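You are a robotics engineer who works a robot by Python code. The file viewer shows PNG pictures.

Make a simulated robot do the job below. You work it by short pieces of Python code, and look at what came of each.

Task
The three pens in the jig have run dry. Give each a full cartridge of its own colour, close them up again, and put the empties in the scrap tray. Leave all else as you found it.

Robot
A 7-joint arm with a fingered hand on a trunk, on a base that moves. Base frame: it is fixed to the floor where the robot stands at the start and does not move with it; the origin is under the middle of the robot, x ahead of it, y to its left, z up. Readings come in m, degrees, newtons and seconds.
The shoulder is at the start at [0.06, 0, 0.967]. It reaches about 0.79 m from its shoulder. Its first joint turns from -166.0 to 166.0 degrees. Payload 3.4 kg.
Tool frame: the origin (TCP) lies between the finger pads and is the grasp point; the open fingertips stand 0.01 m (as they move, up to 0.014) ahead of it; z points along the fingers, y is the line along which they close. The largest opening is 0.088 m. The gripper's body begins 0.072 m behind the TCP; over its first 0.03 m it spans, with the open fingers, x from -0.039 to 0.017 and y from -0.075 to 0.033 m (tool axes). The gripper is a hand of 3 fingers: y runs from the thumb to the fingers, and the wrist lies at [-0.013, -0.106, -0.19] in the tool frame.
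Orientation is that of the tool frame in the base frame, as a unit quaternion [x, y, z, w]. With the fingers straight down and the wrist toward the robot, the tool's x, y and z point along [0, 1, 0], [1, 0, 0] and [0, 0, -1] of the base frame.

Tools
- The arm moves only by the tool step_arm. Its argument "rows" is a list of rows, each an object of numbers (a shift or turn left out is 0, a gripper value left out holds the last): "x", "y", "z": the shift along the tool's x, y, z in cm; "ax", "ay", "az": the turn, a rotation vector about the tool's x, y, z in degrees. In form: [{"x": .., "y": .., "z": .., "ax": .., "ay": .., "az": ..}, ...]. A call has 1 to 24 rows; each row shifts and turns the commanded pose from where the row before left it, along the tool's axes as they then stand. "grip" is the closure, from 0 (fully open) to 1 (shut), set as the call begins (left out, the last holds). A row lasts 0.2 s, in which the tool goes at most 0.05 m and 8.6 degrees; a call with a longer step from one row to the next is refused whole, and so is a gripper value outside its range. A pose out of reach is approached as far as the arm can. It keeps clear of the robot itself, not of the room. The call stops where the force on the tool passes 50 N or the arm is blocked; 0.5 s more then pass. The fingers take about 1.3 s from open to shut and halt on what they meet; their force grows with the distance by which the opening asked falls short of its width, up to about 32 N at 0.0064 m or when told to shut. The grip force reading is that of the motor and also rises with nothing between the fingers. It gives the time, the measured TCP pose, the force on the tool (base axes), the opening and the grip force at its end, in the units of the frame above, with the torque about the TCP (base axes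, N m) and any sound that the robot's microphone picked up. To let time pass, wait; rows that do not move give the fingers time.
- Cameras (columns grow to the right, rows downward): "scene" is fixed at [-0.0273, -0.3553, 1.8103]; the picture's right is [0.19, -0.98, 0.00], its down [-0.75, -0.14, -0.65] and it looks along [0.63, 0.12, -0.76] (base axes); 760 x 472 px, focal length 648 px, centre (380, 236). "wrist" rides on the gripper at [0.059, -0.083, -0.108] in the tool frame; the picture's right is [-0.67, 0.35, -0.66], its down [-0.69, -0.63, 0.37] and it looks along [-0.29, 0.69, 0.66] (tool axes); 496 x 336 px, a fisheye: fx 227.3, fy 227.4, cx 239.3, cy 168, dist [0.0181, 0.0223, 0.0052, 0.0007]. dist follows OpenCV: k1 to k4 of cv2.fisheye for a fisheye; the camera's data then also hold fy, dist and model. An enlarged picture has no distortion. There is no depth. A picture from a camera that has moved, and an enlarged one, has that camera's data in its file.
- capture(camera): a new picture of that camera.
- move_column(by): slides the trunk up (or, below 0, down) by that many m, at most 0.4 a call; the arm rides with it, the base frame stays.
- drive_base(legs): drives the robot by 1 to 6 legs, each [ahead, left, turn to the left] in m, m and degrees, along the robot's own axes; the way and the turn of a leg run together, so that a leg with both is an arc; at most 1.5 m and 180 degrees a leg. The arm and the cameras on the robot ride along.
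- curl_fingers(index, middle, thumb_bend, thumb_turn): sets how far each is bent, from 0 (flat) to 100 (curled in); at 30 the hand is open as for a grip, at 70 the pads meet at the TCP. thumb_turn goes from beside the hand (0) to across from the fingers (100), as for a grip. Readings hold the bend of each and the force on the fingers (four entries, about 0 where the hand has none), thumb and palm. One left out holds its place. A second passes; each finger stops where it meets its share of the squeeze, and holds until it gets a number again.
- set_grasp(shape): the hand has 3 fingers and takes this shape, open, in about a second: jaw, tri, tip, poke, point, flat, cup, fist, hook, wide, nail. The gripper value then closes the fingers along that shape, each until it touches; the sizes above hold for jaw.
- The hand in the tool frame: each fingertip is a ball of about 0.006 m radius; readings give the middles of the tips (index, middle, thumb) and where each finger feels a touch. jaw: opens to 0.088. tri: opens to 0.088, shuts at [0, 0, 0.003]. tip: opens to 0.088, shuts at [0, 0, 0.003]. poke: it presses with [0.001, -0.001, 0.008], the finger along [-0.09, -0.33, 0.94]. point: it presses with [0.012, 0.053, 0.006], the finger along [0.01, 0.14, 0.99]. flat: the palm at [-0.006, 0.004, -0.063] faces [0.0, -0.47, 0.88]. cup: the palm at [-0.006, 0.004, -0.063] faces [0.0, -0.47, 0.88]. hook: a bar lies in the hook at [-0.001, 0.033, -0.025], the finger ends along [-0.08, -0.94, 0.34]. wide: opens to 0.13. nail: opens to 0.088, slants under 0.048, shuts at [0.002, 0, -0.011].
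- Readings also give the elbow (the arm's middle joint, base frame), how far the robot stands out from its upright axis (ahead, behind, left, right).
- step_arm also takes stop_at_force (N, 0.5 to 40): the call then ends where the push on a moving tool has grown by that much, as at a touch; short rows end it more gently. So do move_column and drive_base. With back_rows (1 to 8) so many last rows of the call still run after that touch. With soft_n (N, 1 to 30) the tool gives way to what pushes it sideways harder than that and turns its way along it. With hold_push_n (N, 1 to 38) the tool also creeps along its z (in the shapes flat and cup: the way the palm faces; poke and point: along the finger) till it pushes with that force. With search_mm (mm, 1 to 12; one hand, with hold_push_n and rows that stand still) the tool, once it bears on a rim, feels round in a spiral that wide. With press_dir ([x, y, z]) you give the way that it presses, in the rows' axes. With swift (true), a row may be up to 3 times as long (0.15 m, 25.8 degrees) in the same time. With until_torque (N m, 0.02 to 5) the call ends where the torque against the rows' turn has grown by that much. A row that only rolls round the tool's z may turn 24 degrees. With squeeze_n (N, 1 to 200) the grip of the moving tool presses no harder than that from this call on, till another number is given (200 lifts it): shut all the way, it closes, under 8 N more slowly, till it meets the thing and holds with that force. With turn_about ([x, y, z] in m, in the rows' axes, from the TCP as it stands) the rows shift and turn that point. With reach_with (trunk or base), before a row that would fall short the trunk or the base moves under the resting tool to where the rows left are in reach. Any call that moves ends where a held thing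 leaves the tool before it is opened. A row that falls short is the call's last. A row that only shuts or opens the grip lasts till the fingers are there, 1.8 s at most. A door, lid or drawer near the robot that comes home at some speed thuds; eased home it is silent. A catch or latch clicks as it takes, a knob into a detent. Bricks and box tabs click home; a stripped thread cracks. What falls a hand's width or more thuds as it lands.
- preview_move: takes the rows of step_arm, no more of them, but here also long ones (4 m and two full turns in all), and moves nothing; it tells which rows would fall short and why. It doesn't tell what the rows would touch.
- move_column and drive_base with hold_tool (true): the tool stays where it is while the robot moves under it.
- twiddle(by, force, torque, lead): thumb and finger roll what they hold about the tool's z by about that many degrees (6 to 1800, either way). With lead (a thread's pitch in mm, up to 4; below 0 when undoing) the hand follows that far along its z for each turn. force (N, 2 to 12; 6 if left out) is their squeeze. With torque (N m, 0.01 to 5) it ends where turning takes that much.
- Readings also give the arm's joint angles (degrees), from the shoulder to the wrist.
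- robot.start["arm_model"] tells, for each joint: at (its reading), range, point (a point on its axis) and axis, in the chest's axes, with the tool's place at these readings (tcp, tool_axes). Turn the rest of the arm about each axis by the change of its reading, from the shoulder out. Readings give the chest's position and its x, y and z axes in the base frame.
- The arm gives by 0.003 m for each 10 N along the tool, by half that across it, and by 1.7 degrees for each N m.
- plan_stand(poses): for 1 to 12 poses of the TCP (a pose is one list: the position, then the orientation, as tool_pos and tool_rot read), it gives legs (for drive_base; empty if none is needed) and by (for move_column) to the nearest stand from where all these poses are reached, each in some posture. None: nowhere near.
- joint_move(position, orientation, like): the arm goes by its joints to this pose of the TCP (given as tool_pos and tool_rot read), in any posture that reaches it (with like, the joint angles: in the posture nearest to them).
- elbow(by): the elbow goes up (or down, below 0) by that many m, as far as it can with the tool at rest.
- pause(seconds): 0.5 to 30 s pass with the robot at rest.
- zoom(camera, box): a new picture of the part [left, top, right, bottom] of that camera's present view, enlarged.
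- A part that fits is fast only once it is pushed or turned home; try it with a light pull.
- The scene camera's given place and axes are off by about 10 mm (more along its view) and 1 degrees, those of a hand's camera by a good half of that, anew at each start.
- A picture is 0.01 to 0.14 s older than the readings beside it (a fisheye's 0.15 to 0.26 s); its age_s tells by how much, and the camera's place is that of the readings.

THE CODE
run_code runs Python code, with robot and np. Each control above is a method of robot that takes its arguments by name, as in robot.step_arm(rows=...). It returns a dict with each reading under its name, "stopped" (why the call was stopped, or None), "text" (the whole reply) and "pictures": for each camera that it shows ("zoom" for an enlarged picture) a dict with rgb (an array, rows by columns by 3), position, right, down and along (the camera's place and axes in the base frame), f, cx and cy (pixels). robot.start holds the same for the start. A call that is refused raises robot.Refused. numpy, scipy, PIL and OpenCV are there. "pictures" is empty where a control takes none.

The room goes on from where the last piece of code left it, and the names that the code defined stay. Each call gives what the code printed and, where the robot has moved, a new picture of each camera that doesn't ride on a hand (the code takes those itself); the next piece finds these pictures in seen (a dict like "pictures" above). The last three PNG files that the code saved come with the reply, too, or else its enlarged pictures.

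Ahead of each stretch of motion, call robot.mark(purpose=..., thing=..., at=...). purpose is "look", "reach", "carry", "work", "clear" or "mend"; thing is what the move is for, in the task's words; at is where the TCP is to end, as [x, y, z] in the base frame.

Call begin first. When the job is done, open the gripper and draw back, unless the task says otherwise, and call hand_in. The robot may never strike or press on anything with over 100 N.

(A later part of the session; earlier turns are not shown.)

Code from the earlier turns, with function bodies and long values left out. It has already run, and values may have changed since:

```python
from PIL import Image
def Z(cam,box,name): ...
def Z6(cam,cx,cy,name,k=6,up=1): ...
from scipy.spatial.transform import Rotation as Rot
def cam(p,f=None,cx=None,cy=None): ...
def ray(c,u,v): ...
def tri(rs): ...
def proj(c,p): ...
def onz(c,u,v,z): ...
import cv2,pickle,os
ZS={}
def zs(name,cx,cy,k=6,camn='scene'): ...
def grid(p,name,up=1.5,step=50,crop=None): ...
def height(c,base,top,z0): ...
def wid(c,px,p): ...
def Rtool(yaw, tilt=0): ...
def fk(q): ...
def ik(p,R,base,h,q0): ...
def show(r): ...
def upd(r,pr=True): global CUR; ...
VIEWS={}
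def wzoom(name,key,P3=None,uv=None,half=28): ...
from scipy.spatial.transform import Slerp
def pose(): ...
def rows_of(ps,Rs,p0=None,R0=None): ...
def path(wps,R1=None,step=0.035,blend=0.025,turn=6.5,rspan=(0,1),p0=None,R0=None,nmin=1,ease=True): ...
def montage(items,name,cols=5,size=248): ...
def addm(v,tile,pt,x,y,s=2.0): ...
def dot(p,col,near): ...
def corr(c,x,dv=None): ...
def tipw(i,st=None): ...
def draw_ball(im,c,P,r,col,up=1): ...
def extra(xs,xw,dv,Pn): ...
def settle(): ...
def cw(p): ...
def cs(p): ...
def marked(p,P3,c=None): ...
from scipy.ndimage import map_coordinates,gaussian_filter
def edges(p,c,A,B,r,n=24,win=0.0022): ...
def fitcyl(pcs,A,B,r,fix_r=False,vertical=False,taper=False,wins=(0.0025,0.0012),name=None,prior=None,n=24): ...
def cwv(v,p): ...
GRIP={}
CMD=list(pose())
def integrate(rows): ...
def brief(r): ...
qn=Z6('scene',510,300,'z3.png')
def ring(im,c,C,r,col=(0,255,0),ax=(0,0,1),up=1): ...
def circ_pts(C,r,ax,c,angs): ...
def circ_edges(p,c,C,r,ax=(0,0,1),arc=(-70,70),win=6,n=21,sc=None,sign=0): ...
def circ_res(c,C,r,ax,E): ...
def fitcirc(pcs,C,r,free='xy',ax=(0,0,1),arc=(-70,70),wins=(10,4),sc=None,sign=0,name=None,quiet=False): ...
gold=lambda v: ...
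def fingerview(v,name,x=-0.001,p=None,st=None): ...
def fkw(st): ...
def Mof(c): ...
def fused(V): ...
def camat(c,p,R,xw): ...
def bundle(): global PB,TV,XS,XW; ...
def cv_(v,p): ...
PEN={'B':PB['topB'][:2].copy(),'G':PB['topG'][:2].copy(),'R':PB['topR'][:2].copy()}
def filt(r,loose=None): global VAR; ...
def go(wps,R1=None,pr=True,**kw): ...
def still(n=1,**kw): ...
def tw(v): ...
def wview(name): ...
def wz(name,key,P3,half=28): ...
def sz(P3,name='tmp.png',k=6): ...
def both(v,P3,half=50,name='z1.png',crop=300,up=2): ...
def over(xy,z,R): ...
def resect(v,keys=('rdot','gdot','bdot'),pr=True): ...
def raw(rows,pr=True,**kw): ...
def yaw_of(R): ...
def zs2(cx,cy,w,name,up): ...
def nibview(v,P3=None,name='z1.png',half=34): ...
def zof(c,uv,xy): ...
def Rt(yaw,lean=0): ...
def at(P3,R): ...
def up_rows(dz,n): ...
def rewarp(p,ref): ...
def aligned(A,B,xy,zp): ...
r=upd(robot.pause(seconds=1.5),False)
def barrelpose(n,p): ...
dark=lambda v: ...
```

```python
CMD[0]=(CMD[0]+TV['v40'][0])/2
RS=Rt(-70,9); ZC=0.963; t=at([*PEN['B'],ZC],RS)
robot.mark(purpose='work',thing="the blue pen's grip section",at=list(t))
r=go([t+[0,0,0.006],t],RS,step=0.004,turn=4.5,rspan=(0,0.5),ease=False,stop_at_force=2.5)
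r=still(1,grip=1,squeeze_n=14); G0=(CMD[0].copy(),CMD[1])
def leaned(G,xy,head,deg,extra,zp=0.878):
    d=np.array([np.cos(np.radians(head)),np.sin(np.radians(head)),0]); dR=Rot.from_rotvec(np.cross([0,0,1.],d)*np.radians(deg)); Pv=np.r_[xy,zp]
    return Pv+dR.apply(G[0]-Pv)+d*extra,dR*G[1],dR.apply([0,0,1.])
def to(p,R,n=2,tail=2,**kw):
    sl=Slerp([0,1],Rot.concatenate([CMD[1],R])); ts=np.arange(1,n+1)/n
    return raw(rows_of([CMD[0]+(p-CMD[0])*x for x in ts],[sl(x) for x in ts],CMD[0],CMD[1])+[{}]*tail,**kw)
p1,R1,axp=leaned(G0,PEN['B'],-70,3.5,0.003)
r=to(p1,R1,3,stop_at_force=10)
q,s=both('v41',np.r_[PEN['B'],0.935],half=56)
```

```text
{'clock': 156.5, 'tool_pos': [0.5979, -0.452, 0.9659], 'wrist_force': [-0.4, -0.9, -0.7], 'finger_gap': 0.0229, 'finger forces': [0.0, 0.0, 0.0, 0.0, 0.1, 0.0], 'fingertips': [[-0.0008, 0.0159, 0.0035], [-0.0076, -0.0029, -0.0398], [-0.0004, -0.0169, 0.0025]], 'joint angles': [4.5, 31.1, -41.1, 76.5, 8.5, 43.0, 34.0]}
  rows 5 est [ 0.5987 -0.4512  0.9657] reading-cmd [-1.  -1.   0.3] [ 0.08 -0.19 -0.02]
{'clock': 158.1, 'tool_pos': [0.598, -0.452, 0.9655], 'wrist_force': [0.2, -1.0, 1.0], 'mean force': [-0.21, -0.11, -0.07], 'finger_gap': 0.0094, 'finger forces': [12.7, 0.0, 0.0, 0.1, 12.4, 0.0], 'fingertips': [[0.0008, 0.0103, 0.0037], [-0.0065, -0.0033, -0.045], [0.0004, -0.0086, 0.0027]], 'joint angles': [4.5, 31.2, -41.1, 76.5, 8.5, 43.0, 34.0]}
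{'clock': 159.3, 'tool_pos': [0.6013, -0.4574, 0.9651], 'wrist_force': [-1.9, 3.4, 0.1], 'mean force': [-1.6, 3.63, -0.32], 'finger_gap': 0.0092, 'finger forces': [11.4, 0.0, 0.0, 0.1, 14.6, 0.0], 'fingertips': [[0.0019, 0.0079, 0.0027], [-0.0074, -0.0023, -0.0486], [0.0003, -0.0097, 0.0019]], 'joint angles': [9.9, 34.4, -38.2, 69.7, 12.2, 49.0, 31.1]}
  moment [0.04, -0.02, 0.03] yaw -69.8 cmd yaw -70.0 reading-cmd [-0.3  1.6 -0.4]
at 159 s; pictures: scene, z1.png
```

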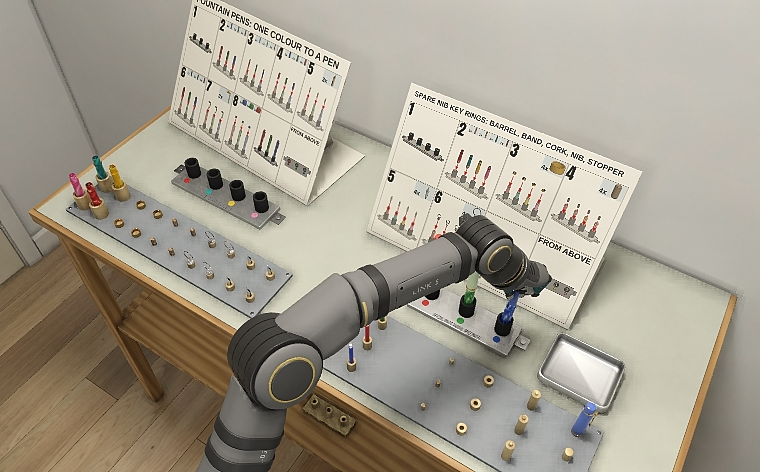

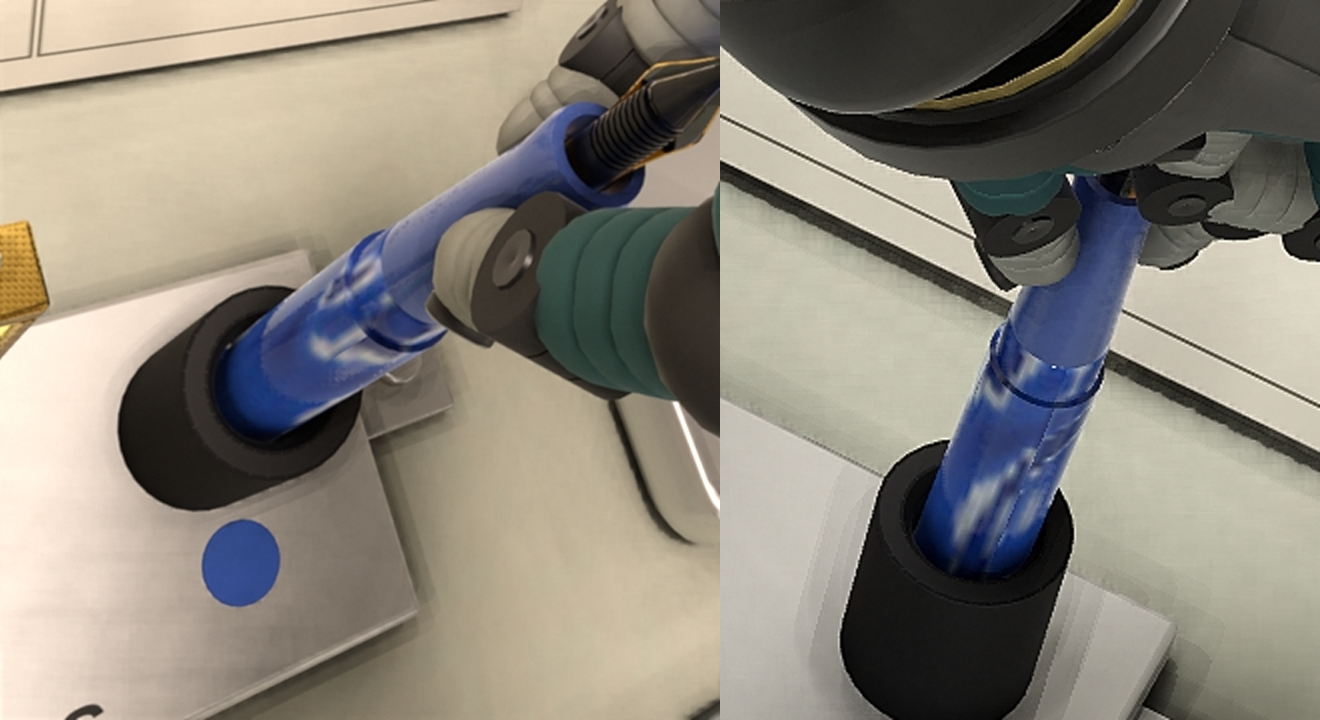

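```python
p1,R1,axp=leaned(G0,PEN['B'],-70,4.5,0.0055)
r=to(p1,R1,2,tail=3,grip=1,squeeze_n=29)
last=0; G1=(CMD[0].copy(),CMD[1])
for dz,n in [(0.006,2),(0.003,1),(0.003,1),(0.0025,1),(0.0025,1),(0.002,1)]:
    r=to(CMD[0]+axp*dz,CMD[1],n); F=-np.array(r.get('mean force') or r['wrist_force'])@axp; print('   pull',round(F,1))
    if r.get('heard'): r=still(1,grip=1,squeeze_n=12); break
    if r['stopped'] or F<last+1.0 or F>23: break
    last=F
q,s=both('v42',np.r_[PEN['B'],0.94],half=56)
```

```text
{'clock': 160.4, 'tool_pos': [0.6029, -0.4589, 0.9656], 'wrist_force': [-3.5, 6.5, -0.2], 'mean force': [-3.51, 6.95, 0.12], 'finger_gap': 0.0066, 'finger forces': [21.9, 0.0, 0.1, 0.1, 29.9, 0.0], 'fingertips': [[0.001, 0.0063, 0.0017], [-0.007, -0.0023, -0.0498], [0.0016, -0.011, 0.0027]], 'joint angles': [11.6, 35.8, -37.4, 67.1, 13.4, 50.8, 30.4]}
  moment [0.04, -0.02, -0.01] yaw -69.7 cmd yaw -70.0 reading-cmd [-0.   3.9  0.3]
{'clock': 161.3, 'tool_pos': [0.603, -0.4607, 0.9686], 'wrist_force': [-3.4, 7.1, -6.1], 'mean force': [-4.2, 8.2, -7.3], 'finger_gap': 0.0066, 'finger forces': [21.5, 0.0, 0.0, 0.0, 28.7, 0.1], 'fingertips': [[0.001, 0.0063, 0.0017], [-0.007, -0.0023, -0.0498], [0.0016, -0.011, 0.0027]], 'joint angles': [11.9, 35.9, -37.3, 66.2, 13.4, 51.8, 30.3]}
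  moment [0.04, 0.03, 0.0] yaw -69.8 cmd yaw -70.0 reading-cmd [-0.1  2.6 -2.7]
   pull 8.0
{'clock': 162.0, 'tool_pos': [0.6049, -0.4599, 0.9698], 'wrist_force': [-4.1, 7.5, -8.8], 'mean force': [-3.66, 6.45, -8.61], 'finger_gap': 0.006, 'finger forces': [22.1, 0.0, 0.1, 0.0, 28.4, 0.0], 'fingertips': [[0.001, 0.0063, 0.0017], [-0.007, -0.0023, -0.0498], [0.0016, -0.011, 0.0027]], 'joint angles': [12.0, 36.0, -37.3, 65.6, 13.4, 52.3, 30.4]}
  moment [-0.01, 0.02, 0.05] yaw -70.0 cmd yaw -70.0 reading-cmd [ 1.7  3.6 -4.5]
   pull 9.2
{'clock': 162.7, 'tool_pos': [0.6031, -0.4613, 0.9728], 'wrist_force': [-3.6, 6.0, -9.9], 'mean force': [-3.54, 6.56, -10.89], 'finger_gap': 0.0058, 'finger forces': [22.2, 0.0, 0.0, 0.0, 27.5, 0.0], 'fingertips': [[0.001, 0.0063, 0.0017], [-0.007, -0.0023, -0.0498], [0.0012, -0.0109, 0.0024]], 'joint angles': [12.2, 36.1, -37.3, 65.0, 13.4, 52.9, 30.4]}
  moment [0.04, 0.01, -0.01] yaw -69.8 cmd yaw -70.0 reading-cmd [-0.2  2.4 -4.5]
   pull 11.4
{'clock': 163.9, 'tool_pos': [0.6038, -0.4627, 0.9786], 'wrist_force': [-0.5, 1.5, -4.9], 'mean force': [-1.71, 3.23, -7.42], 'finger_gap': 0.0059, 'finger forces': [25.3, 0.1, 0.0, 0.0, 26.8, 0.1], 'fingertips': [[0.001, 0.0065, 0.0018], [-0.007, -0.0023, -0.0498], [0.0007, -0.0098, 0.002]], 'joint angles': [12.7, 36.2, -37.3, 63.8, 13.5, 53.6, 30.2]}
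  moment [0.01, 0.01, -0.01] yaw -69.9 cmd yaw -70.0 reading-cmd [ 0.5  1.2 -1.2]
   pull 7.7
at 164 s; pictures: scene, z1.png
```

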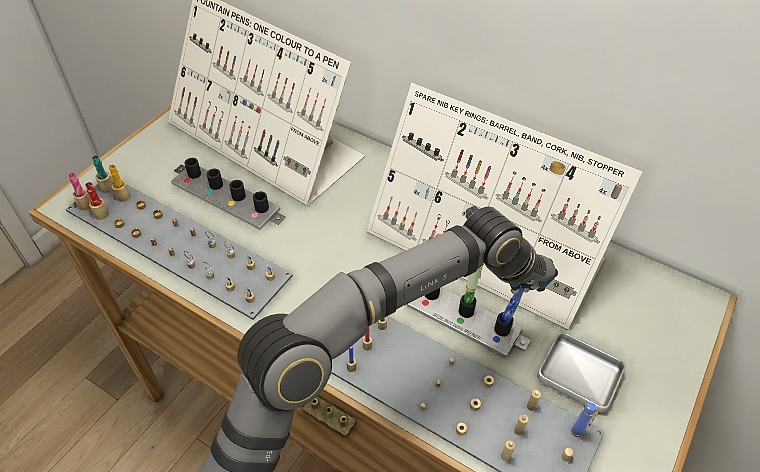

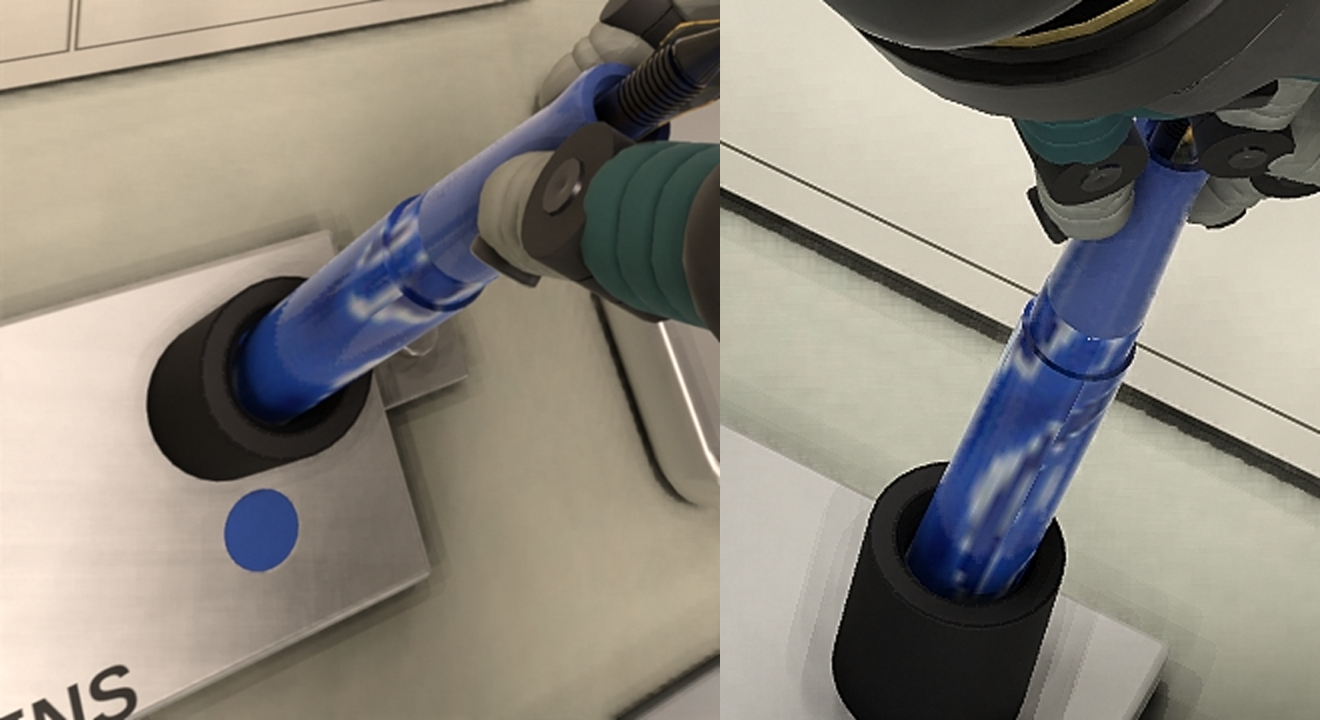

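```python
dh=np.array([np.cos(np.radians(-70)),np.sin(np.radians(-70)),0])
def tilt_by(deg):
    return Rot.from_rotvec(np.cross([0,0,1.],dh)*np.radians(deg))
dR=tilt_by(2.0); axp=dR.apply(axp)
r=to(CMD[0]+dh*0.007,dR*CMD[1],2)
for i in range(6):
    f=np.array(r.get('mean force') or r['wrist_force']); F=-f@axp; L=-(f+F*axp)@dh; print('   pull',round(F,1),'side',round(L,1),'z',r['tool_pos'][2])
    if r.get('heard'): r=still(1,grip=1,squeeze_n=12); break
    if r['stopped'] or F>21.5 or r['tool_pos'][2]>0.988: break
    r=to(CMD[0]+axp*0.0025+dh*np.clip((8.5-L)*0.0009,0,0.004),CMD[1],1)
else:
    f=np.array(r.get('mean force') or r['wrist_force']); F=-f@axp; L=-(f+F*axp)@dh; print('   pull',round(F,1),'side',round(L,1))
    if r.get('heard'): r=still(1,grip=1,squeeze_n=12)
q,s=both('v43',np.r_[PEN['B']+dh[:2]*0.008,0.95],half=56)
```

```text
{'clock': 164.9, 'tool_pos': [0.6058, -0.469, 0.9802], 'wrist_force': [-2.3, 5.8, -0.1], 'mean force': [-1.48, 4.72, -1.51], 'finger_gap': 0.0061, 'finger forces': [23.6, 0.0, 0.1, 0.0, 30.3, 0.1], 'fingertips': [[0.001, 0.0065, 0.0018], [-0.007, -0.0023, -0.0498], [0.0007, -0.0098, 0.002]], 'joint angles': [16.5, 39.4, -35.7, 57.2, 15.7, 58.5, 29.1]}
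  moment [0.05, -0.01, 0.03] yaw -69.8 cmd yaw -70.0 reading-cmd [0.1 1.5 0.4]
   pull 2.1 side 4.7 z 0.9802
{'clock': 165.6, 'tool_pos': [0.6083, -0.4726, 0.9822], 'wrist_force': [-1.2, 3.2, -2.9], 'mean force': [-2.66, 5.23, -3.56], 'finger_gap': 0.0061, 'finger forces': [25.2, 0.1, 0.0, 0.0, 28.3, 0.0], 'fingertips': [[0.001, 0.0075, 0.0026], [-0.007, -0.0023, -0.0498], [0.0013, -0.0091, 0.0019]], 'joint angles': [17.6, 40.5, -35.4, 55.0, 16.1, 59.6, 28.9]}
  moment [0.08, 0.01, 0.01] yaw -69.8 cmd yaw -70.0 reading-cmd [ 1.3  1.3 -0.1]
   pull 4.2 side 5.3 z 0.9822
{'clock': 166.4, 'tool_pos': [0.6083, -0.4756, 0.9842], 'wrist_force': [-1.2, 1.9, -2.4], 'mean force': [-0.85, 3.29, -3.02], 'finger_gap': 0.0064, 'finger forces': [26.8, 0.0, 0.0, 0.0, 27.7, 0.0], 'fingertips': [[0.001, 0.0075, 0.0026], [-0.007, -0.0023, -0.0498], [0.0013, -0.0091, 0.0019]], 'joint angles': [18.5, 41.2, -35.3, 53.3, 16.5, 60.4, 28.8]}
  moment [0.04, 0.02, 0.05] yaw -69.8 cmd yaw -70.0 reading-cmd [ 0.3  1.3 -0.6]
   pull 3.4 side 3.0 z 0.9842
{'clock': 167.1, 'tool_pos': [0.6097, -0.4806, 0.9877], 'wrist_force': [-1.0, 1.2, -0.3], 'mean force': [-0.23, 0.73, -0.06], 'finger_gap': 0.0068, 'finger forces': [27.8, 0.1, 0.1, 0.0, 27.7, 0.1], 'fingertips': [[0.0009, 0.011, 0.0028], [-0.007, -0.0023, -0.0498], [0.0029, -0.0074, 0.0004]], 'joint angles': [19.7, 42.3, -35.0, 50.6, 16.9, 61.7, 28.7]}
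  moment [0.06, 0.02, 0.0] yaw -69.9 cmd yaw -70.0 reading-cmd [0.2 0.3 0.4]
   pull 0.1 side 0.7 z 0.9877
{'clock': 168.5, 'tool_pos': [0.6117, -0.4851, 0.991], 'wrist_force': [-0.6, 0.2, 0.7], 'mean force': [-0.31, 0.81, -0.12], 'finger_gap': 0.0067, 'finger forces': [27.7, 0.0, 0.0, 0.1, 28.1, 0.0], 'fingertips': [[0.0009, 0.011, 0.0028], [-0.007, -0.0023, -0.0498], [0.0029, -0.0074, 0.0004]], 'joint angles': [21.2, 43.9, -34.6, 47.2, 17.5, 63.3, 28.6]}
  moment [0.05, 0.02, 0.02] yaw -69.9 cmd yaw -70.0 reading-cmd [ 0.7 -0.2  1.3]
   pull 0.2 side 0.8 z 0.991
at 168 s; pictures: scene, z1.png
```

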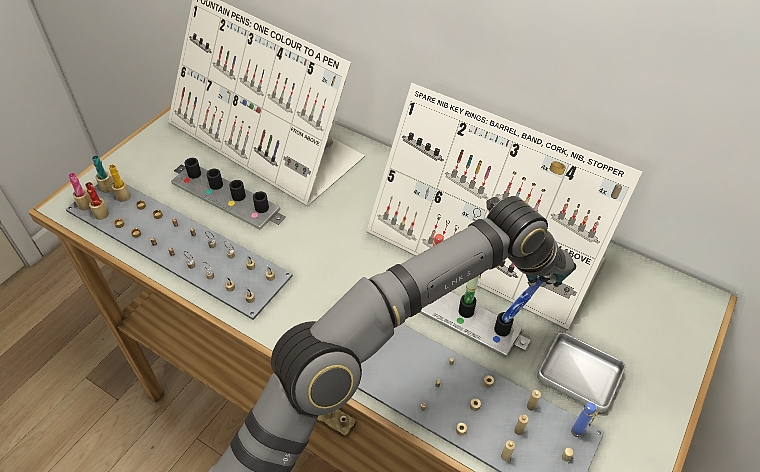

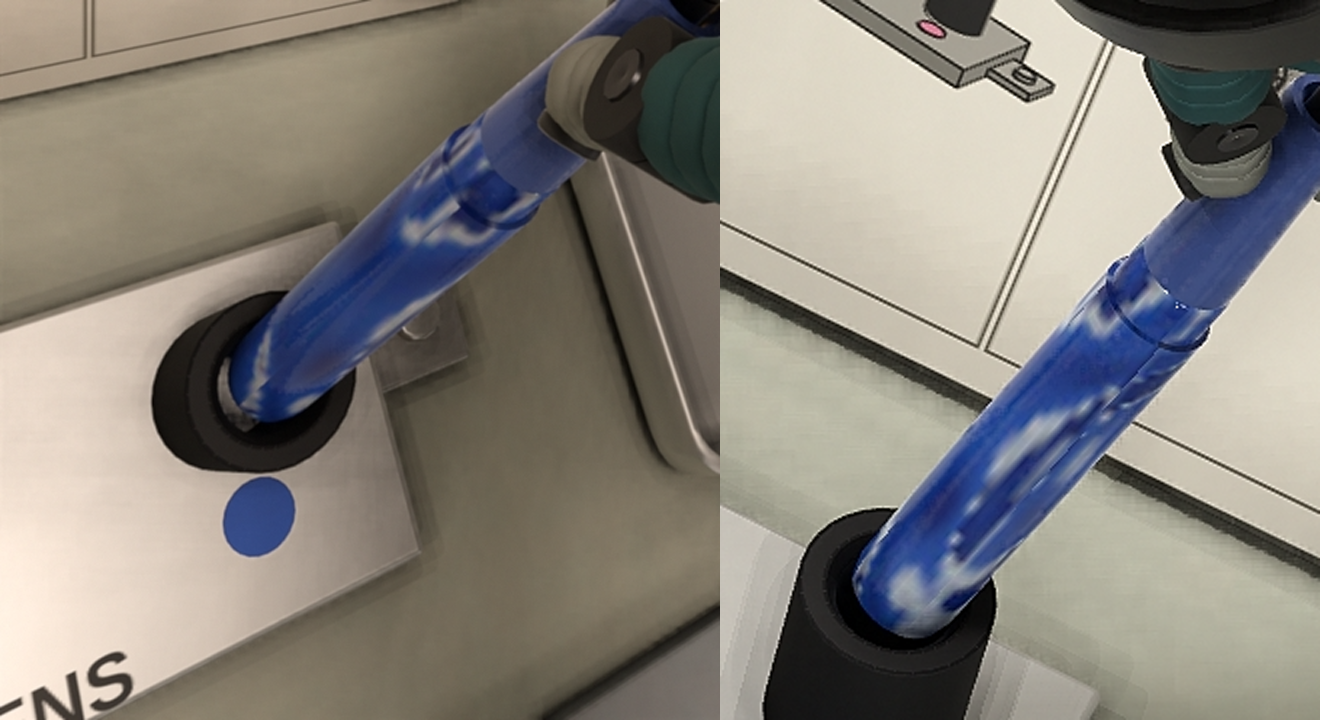

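```python
robot.mark(purpose='mend',thing="the blue pen",at=[*PEN['B'],0.966])
r=still(1,grip=1,squeeze_n=12)
settle(); wview('v44'); TV['v44']=fused(VIEWS['v44']); resect('v44')
tp=TV['v44'][0]+TV['v44'][1].apply([0.0015,0.0018,0.002]); bot=np.r_[PEN['B'],0.889]
q=wz('v44','a',(tp+bot)/2,half=52); s=sz((tp+bot)/2); os.remove('tmp.png')
A,B,rr=fitcyl([(q,cv_('v44',q)),(s,cs(s))],bot+(tp-bot)*0.2,bot+(tp-bot)*0.6,(0.0074,0.0078),taper=True,wins=(0.004,0.002,0.001),name='z1.png',n=30)
ax=(B-A)/np.linalg.norm(B-A); print('at pinch',B+ax*(tp[2]-B[2])/ax[2],tp,'at mouth',B+ax*(0.89-B[2])/ax[2])
```

```text
{'clock': 169.2, 'tool_pos': [0.6117, -0.4853, 0.991], 'wrist_force': [-0.1, 1.1, 0.3], 'mean force': [-0.18, 0.5, -0.1], 'finger_gap': 0.0069, 'finger forces': [14.6, 0.0, 0.0, 0.0, 15.2, 0.0], 'fingertips': [[0.0, 0.01, 0.0026], [-0.007, -0.0023, -0.0498], [0.0008, -0.0077, 0.0022]], 'joint angles': [21.2, 43.9, -34.6, 47.2, 17.5, 63.3, 28.6]}
resect ['rdot', 'gdot', 'bdot'] [ 0.6116 -0.485   0.9912] [ 0.1  0.8 -0.2] [ 0.01 -0.   -0.02] res [ 0.9  0.1 -0.8 -0.4  0.   0.6]
fit [ 0.6026 -0.4567  0.909 ] [ 0.6076 -0.4712  0.9491] dia mm [15.4353 15.8122] n 115 inl 86 tilt [  7.0951 -20.6396]
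at pinch [ 0.6126 -0.4856  0.9892] [ 0.6138 -0.4859  0.9892] at mouth [ 0.6003 -0.4499  0.89  ]
at 169 s; pictures: scene, z1.png
```

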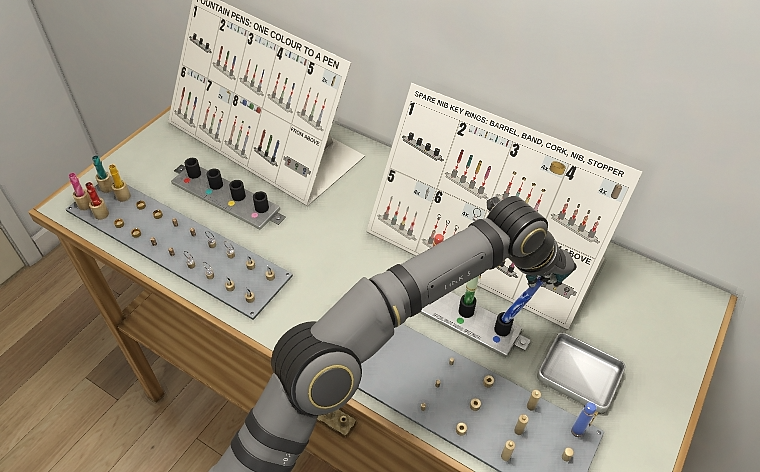

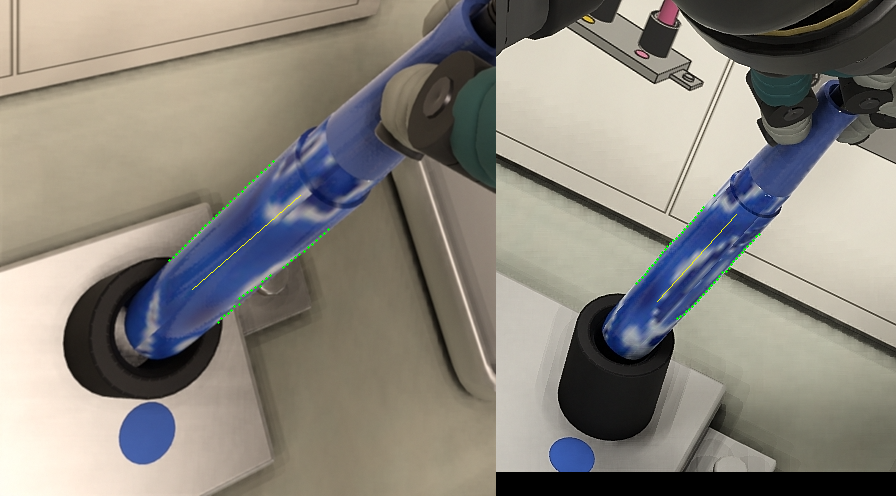

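```python
CMD[0]=(CMD[0]+TV['v44'][0])/2; VAR=np.full(3,0.4**2)
Pv=B+ax*(0.89-B[2])/ax[2]; w=np.cross(ax,[0,0,1.]); ang=np.arcsin(np.linalg.norm(w)); w/=np.linalg.norm(w)
ps,Rs=[],[]
for x in np.linspace(0,1,6)[1:]:
    dR=Rot.from_rotvec(w*ang*x); ps.append(Pv+(np.r_[PEN['B'],0.89]-Pv)*x+dR.apply(CMD[0]-Pv)); Rs.append(dR*CMD[1])
r=raw(rows_of(ps,Rs,CMD[0],CMD[1]),stop_at_force=6)
settle(); wview('v45'); TV['v45']=fused(VIEWS['v45']); resect('v45')
q=wz('v45','a',np.r_[PEN['B'],0.94],half=52); s=sz(np.r_[PEN['B'],0.94]); os.remove('tmp.png')
A,B,rr=fitcyl([(q,cv_('v45',q)),(s,cs(s))],np.r_[PEN['B'],0.91],np.r_[PEN['B'],0.953],(0.0076,0.0078),taper=True,wins=(0.004,0.002,0.001),name='z1.png',n=30)
```

```text
{'clock': 171.3, 'tool_pos': [0.5995, -0.4485, 0.9974], 'wrist_force': [0.0, 0.8, 0.3], 'finger_gap': 0.0072, 'finger forces': [10.6, 0.0, 0.0, 0.1, 10.9, 0.0], 'fingertips': [[0.0006, 0.0097, 0.0029], [-0.007, -0.0023, -0.0498], [-0.0012, -0.008, 0.0026]], 'joint angles': [-12.0, 26.7, -54.0, 87.3, -5.8, 29.6, 46.0]}
  moment [0.01, -0.01, 0.01] yaw -69.9 cmd yaw -70.0 reading-cmd [1.4 0.7 0.4]
resect ['gdot', 'bdot'] [ 0.5985 -0.4488  0.9971] [-0.  -0.1  0.1] [-0.  0.  0.] res [-0.1  0.   0.2 -0.1]
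fit [ 0.6    -0.4518  0.91  ] [ 0.5998 -0.451   0.953 ] dia mm [15.4138 15.3   ] n 116 inl 82 tilt [-0.29    1.0144]
at 172 s; pictures: scene, z1.png
```

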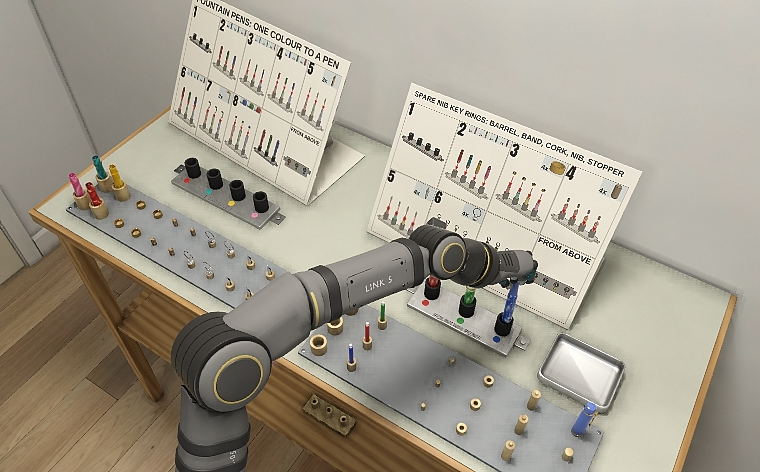

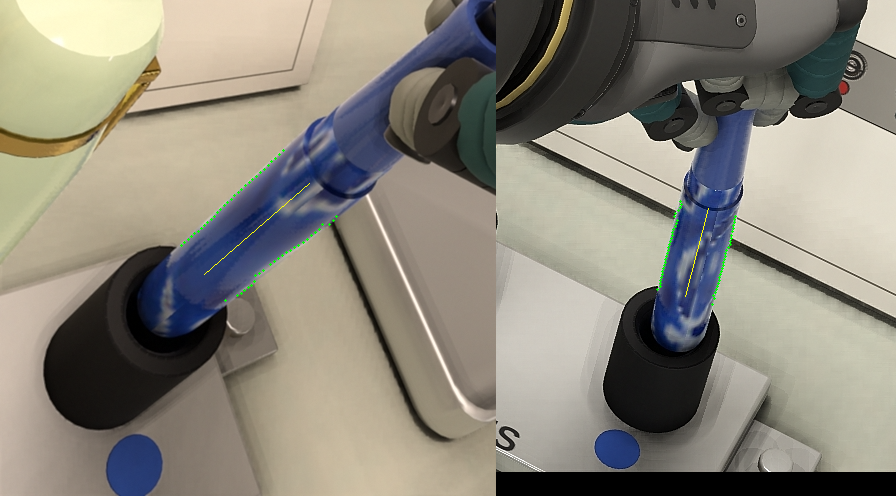

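```python
CMD[0]=(CMD[0]+TV['v45'][0])/2
t,R1=aligned(A,B,PEN['B'],0.995)
r=go([t+[0,0,-0.003],t+[0,0,-0.036]],R1,step=0.006,blend=0.001,rspan=(0,0.15),ease=False,stop_at_force=5)
r=still(1,grip=0.66)
ZCAPC=1.001   # height of the pinch on a seated cap
RC=Rt(-30); t=at([*PEN['G'],ZCAPC],RC); p0=CMD[0].copy()
robot.mark(purpose='reach',thing="the green pen's cap",at=list(t))
r=go([np.r_[p0[:2],1.055],np.r_[t[:2],1.055],t+[0,0,0.022]],RC,step=0.025,blend=0.025,rspan=(0.15,0.85),grip=0.6)
q,s=both('v46',np.r_[PEN['G'],0.985],half=56); resect('v46')
A,B,rr=fitcyl([(q,cv_('v46',q)),(ZS['penG'],cs(ZS['penG']))],np.r_[PEN['G'],0.945],np.r_[PEN['G'],0.99],0.0087,vertical=True,name='z2.png')
print(PEN['G'],'axis in tool',TV['v46'][1].inv().apply(B-TV['v46'][0]))
```

```text
{'stopped': "stopped in row 6: the force on the tool changed by as much as was asked; the commanded pose now lies on the row's line, as far along as the tool got", 'clock': 173.8, 'tool_pos': [0.5983, -0.4495, 0.9658], 'wrist_force': [0.2, 0.5, 1.9], 'finger_gap': 0.0073, 'finger forces': [10.9, 0.1, 0.0, 0.0, 11.5, 0.0], 'fingertips': [[0.0006, 0.0097, 0.0029], [-0.007, -0.0023, -0.0498], [0.001, -0.0078, 0.0022]], 'joint angles': [-10.8, 28.8, -52.6, 90.1, -4.6, 25.9, 46.6]}
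  rows 6 est [ 0.5982 -0.4491  0.9658] reading-cmd [ 0.1 -0.6  4.7] [0.13 0.22 0.14]
{'clock': 175.2, 'tool_pos': [0.5985, -0.4497, 0.9657], 'wrist_force': [-0.2, -0.2, 0.2], 'mean force': [-0.05, 0.33, 0.17], 'finger_gap': 0.0285, 'finger forces': [0.1, 0.0, 0.0, 0.0, 0.1, 0.1], 'fingertips': [[-0.0003, 0.0213, 0.0039], [-0.0065, -0.003, -0.0412], [0.0004, -0.0208, 0.0017]], 'joint angles': [-10.9, 28.8, -52.7, 90.1, -4.6, 25.8, 46.7]}
{'clock': 177.8, 'tool_pos': [0.6252, -0.3852, 1.0264], 'wrist_force': [0.2, 0.4, -0.3], 'finger_gap': 0.0333, 'finger forces': [0.1, 0.1, 0.0, 0.0, 0.0, 0.1], 'fingertips': [[0.0, 0.0242, 0.0044], [-0.0065, -0.003, -0.0401], [0.0002, -0.0241, 0.0037]], 'joint angles': [13.0, 25.5, -25.2, 67.8, 15.3, 52.3, -7.8]}
  rows 11 est [ 0.6249 -0.3851  1.0261] reading-cmd [ 0.5 -0.1  0.7] [0.1  0.06 0.16]
resect ['rdot', 'gdot', 'bdot'] [ 0.6257 -0.3849  1.0268] [0.4 0.5 0.7] [ 0.01 -0.01 -0.01] res [-1.  -1.   0.  -0.2  1.1  0.6]
fit [ 0.6244 -0.3846  0.945 ] [ 0.6244 -0.3846  0.99  ] dia mm [17.8741 17.8741] n 93 inl 62 tilt [0. 0.]
[ 0.6245 -0.3845] axis in tool [-0.0004 -0.0011  0.0368]
at 178 s; pictures: scene, z1.png, z2.png
```

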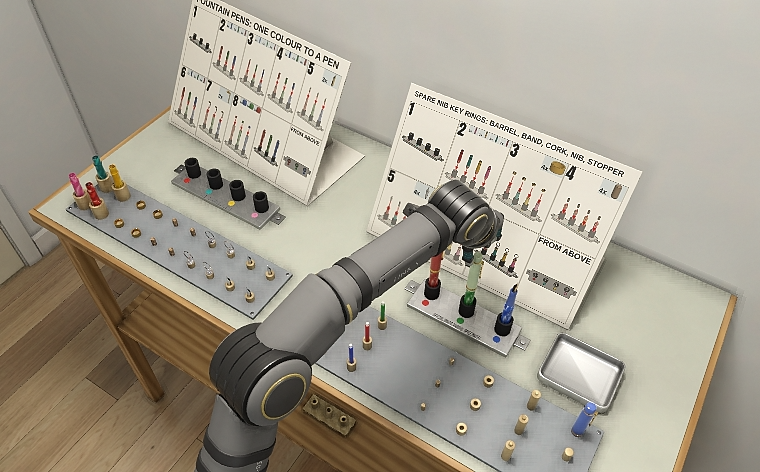

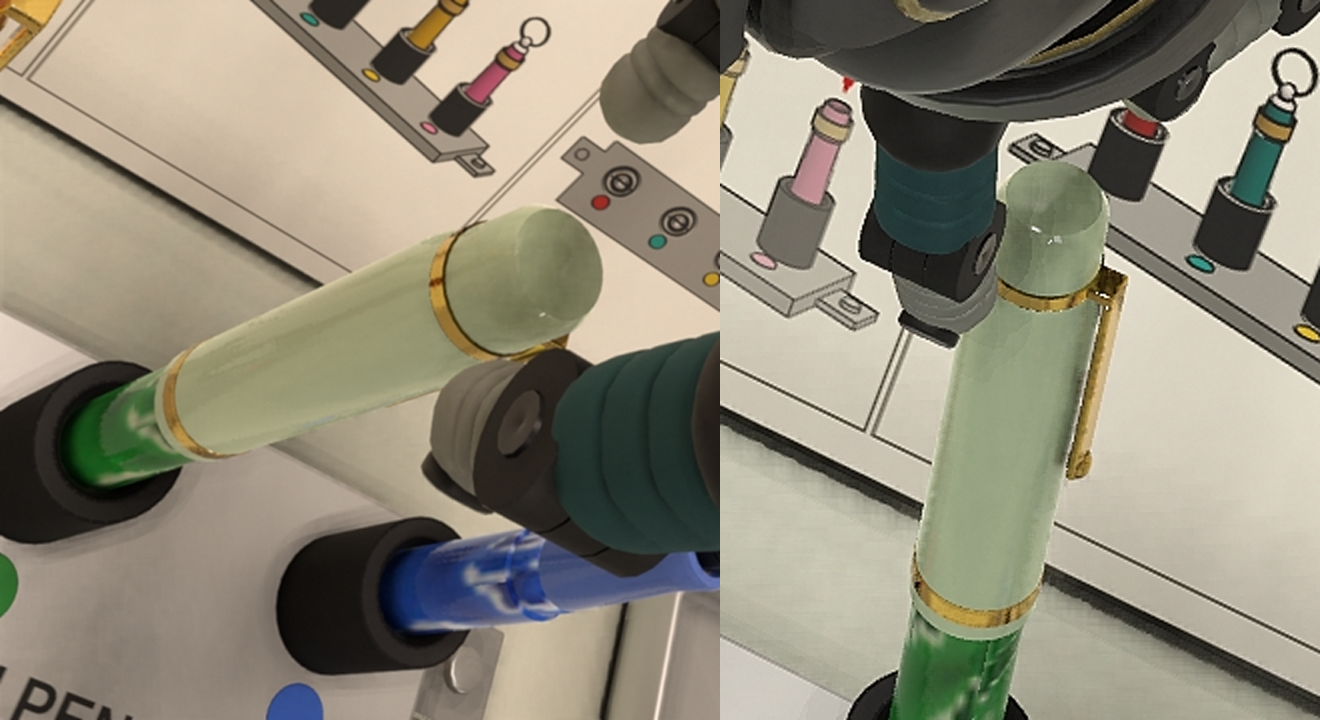

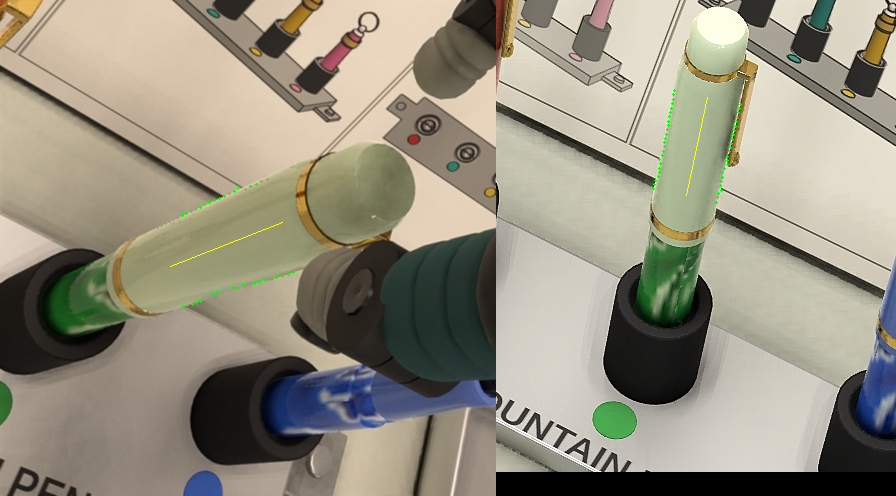

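```python
CMD[0]=(CMD[0]+TV['v46'][0])/2
t=at([*PEN['G'],ZCAPC],RC)
r=go([t],RC,step=0.012)
robot.mark(purpose='work',thing="the green pen's cap",at=list(t+[0,0,0.01]))
r=still(1,grip=1,squeeze_n=18); GRIP['capG']=(CMD[0].copy(),CMD[1])
for dz in (0.003,0.002,0.002,0.002):
    r=raw(up_rows(dz,1)+[{},{}])
    if r.get('heard') or r['stopped']: break
q,s=both('v47',np.r_[PEN['G'],0.96],half=56)
```

```text
{'clock': 178.8, 'tool_pos': [0.6246, -0.3838, 1.0026], 'wrist_force': [-1.4, 0.8, 0.7], 'finger_gap': 0.0333, 'finger forces': [0.0, 0.0, 0.0, 0.0, 0.1, 0.0], 'fingertips': [[0.0, 0.0242, 0.0044], [-0.0065, -0.003, -0.0401], [0.0002, -0.0241, 0.0037]], 'joint angles': [12.5, 25.1, -24.8, 72.6, 15.4, 47.8, -8.3]}
  rows 3 est [ 0.6247 -0.3848  1.0033] reading-cmd [-0.1  1.3 -1.1] [ 0.    0.   -0.16]
{'clock': 180.4, 'tool_pos': [0.6248, -0.3838, 1.0022], 'wrist_force': [0.2, -0.3, 0.1], 'mean force': [0.35, -0.26, 0.17], 'finger_gap': 0.0101, 'finger forces': [16.4, 0.0, 0.0, 0.0, 15.9, 0.1], 'fingertips': [[-0.0003, 0.0104, 0.0039], [-0.0065, -0.0027, -0.0456], [0.0003, -0.013, 0.0025]], 'joint angles': [12.5, 25.1, -24.9, 72.6, 15.4, 47.7, -8.3]}
{'clock': 181.6, 'tool_pos': [0.625, -0.3845, 1.0048], 'wrist_force': [0.5, 0.5, -4.0], 'mean force': [1.42, -0.07, -3.42], 'finger_gap': 0.0094, 'finger forces': [15.7, 0.0, 0.1, 0.1, 14.9, 0.0], 'fingertips': [[-0.0003, 0.0104, 0.0039], [-0.0068, -0.0024, -0.0497], [0.0006, -0.013, 0.0024]], 'joint angles': [12.6, 25.0, -24.9, 72.3, 15.3, 48.1, -8.3]}
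  moment [0.03, 0.02, -0.04] yaw -30.2 cmd yaw -30.0 reading-cmd [ 0.3  0.3 -1.5]
{'clock': 182.8, 'tool_pos': [0.6241, -0.3844, 1.0089], 'wrist_force': [0.0, 0.1, 0.0], 'mean force': [-0.05, -0.21, -2.81], 'finger_gap': 0.0084, 'finger forces': [8.7, 0.0, 0.1, 0.0, 8.4, 0.0], 'fingertips': [[0.0031, 0.0109, 0.0045], [-0.0068, -0.0024, -0.0497], [-0.0033, -0.0118, 0.0021]], 'heard': 'pop', 'joint angles': [12.6, 25.1, -24.9, 71.6, 15.3, 48.7, -8.2]}
  moment [-0.01, 0.0, 0.0] yaw -30.2 cmd yaw -30.0 reading-cmd [-0.6  0.4  0.6]
at 183 s; pictures: scene, z1.png
```

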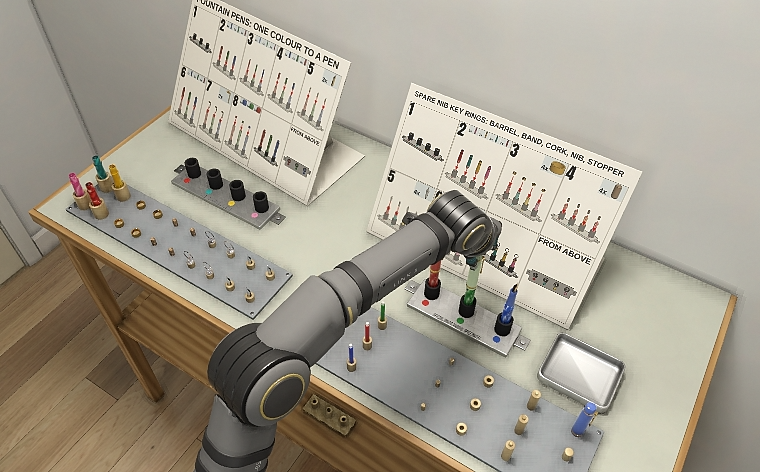

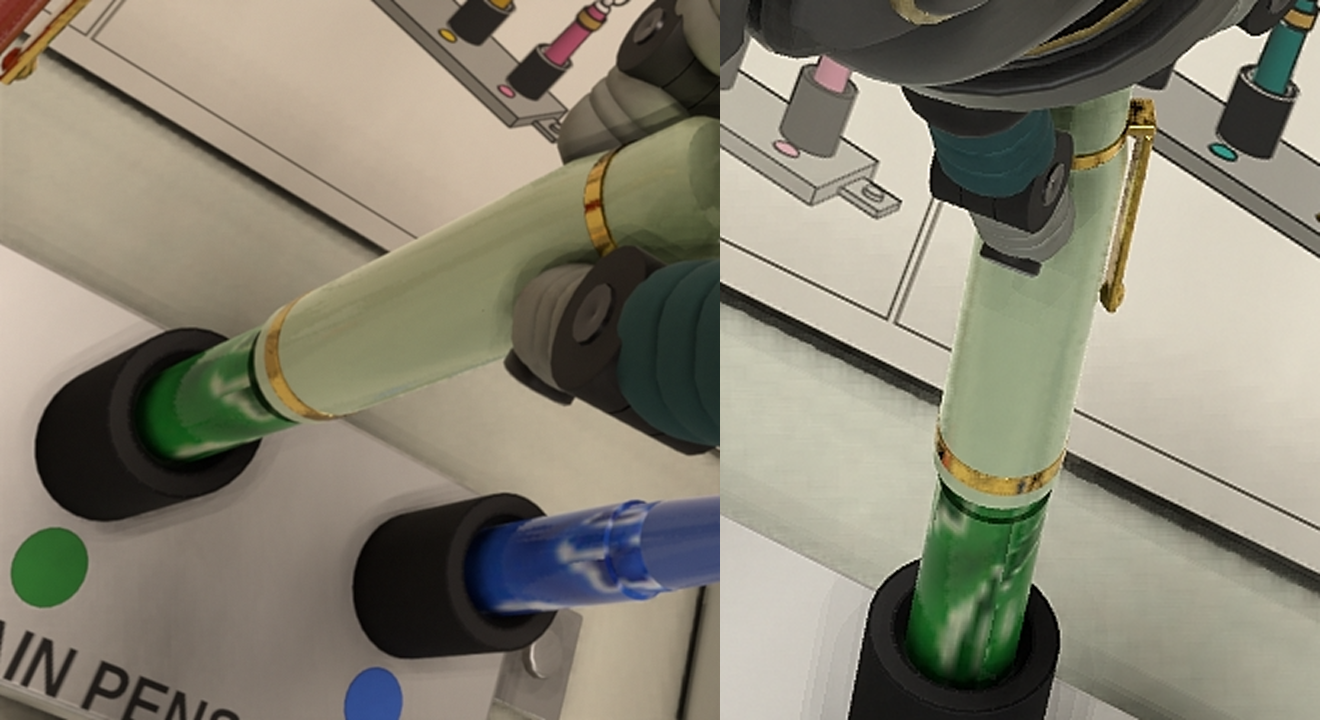

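```python
p0=CMD[0].copy(); R2=Rt(-52); t=at([*PB['fat2'][:2],0.958],R2)
robot.mark(purpose='carry',thing="the green pen's cap",at=list(t+[0,0,-0.032]))
r=go([np.r_[p0[:2],1.108],np.r_[t[:2],1.03],t],R2,blend=[0.018,0.035],step=0.032,rspan=(0.25,0.85),grip=1,squeeze_n=10)
settle(); wview('v48')
mouth=np.r_[PB['fat2'][:2],0.885]
q=wz('v48','a',mouth,half=24); s=sz(mouth); os.remove('tmp.png')
def capband(v,q,s,guess,name='z1.png'):
    c=cv_(v,q); C,_=fitcirc([(q,c)],guess,0.009,free='xy',sc=gold,sign=1,wins=(30,6),quiet=True)
    return fitcirc([(q,c),(s,cs(s))],C,0.009,free='xyz',sc=gold,sign=1,wins=(8,4),name=name)[0]
Cc=capband('v48',q,s,tw([0,-0.001,0.0675]))
Cp,rp=fitcirc([(q,cv_('v48',q)),(s,cs(s))],np.r_[PB['fat2'][:2],0.8535],0.0066,free='xyz',wins=(14,4),name='z2.png')
Image.fromarray(VIEWS['v48']['full']['rgb']).resize((992,672),Image.LANCZOS).save('z3.png')
```

```text
{'clock': 186.6, 'tool_pos': [0.3905, -0.5654, 0.9614], 'wrist_force': [0.2, -0.3, -0.2], 'finger_gap': 0.0112, 'finger forces': [4.9, 0.0, 0.0, 0.1, 4.6, 0.1], 'fingertips': [[-0.0004, 0.0111, 0.0035], [-0.0077, -0.0032, -0.0473], [0.0012, -0.0141, 0.0032]], 'joint angles': [38.6, 17.9, -31.1, 90.9, 27.0, 39.8, -29.1]}
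  rows 16 est [ 0.3926 -0.5644  0.9609] reading-cmd [-2.8 -1.3  0.7] [ 0.03  0.25 -0.19]
circle [ 0.3916 -0.5656  0.8945] dia mm 18.00 n 42 inl 24
circle [ 0.3951 -0.5645  0.8543] dia mm 13.20 n 39 inl 32
at 187 s; pictures: scene, z1.png, z2.png, z3.png
```

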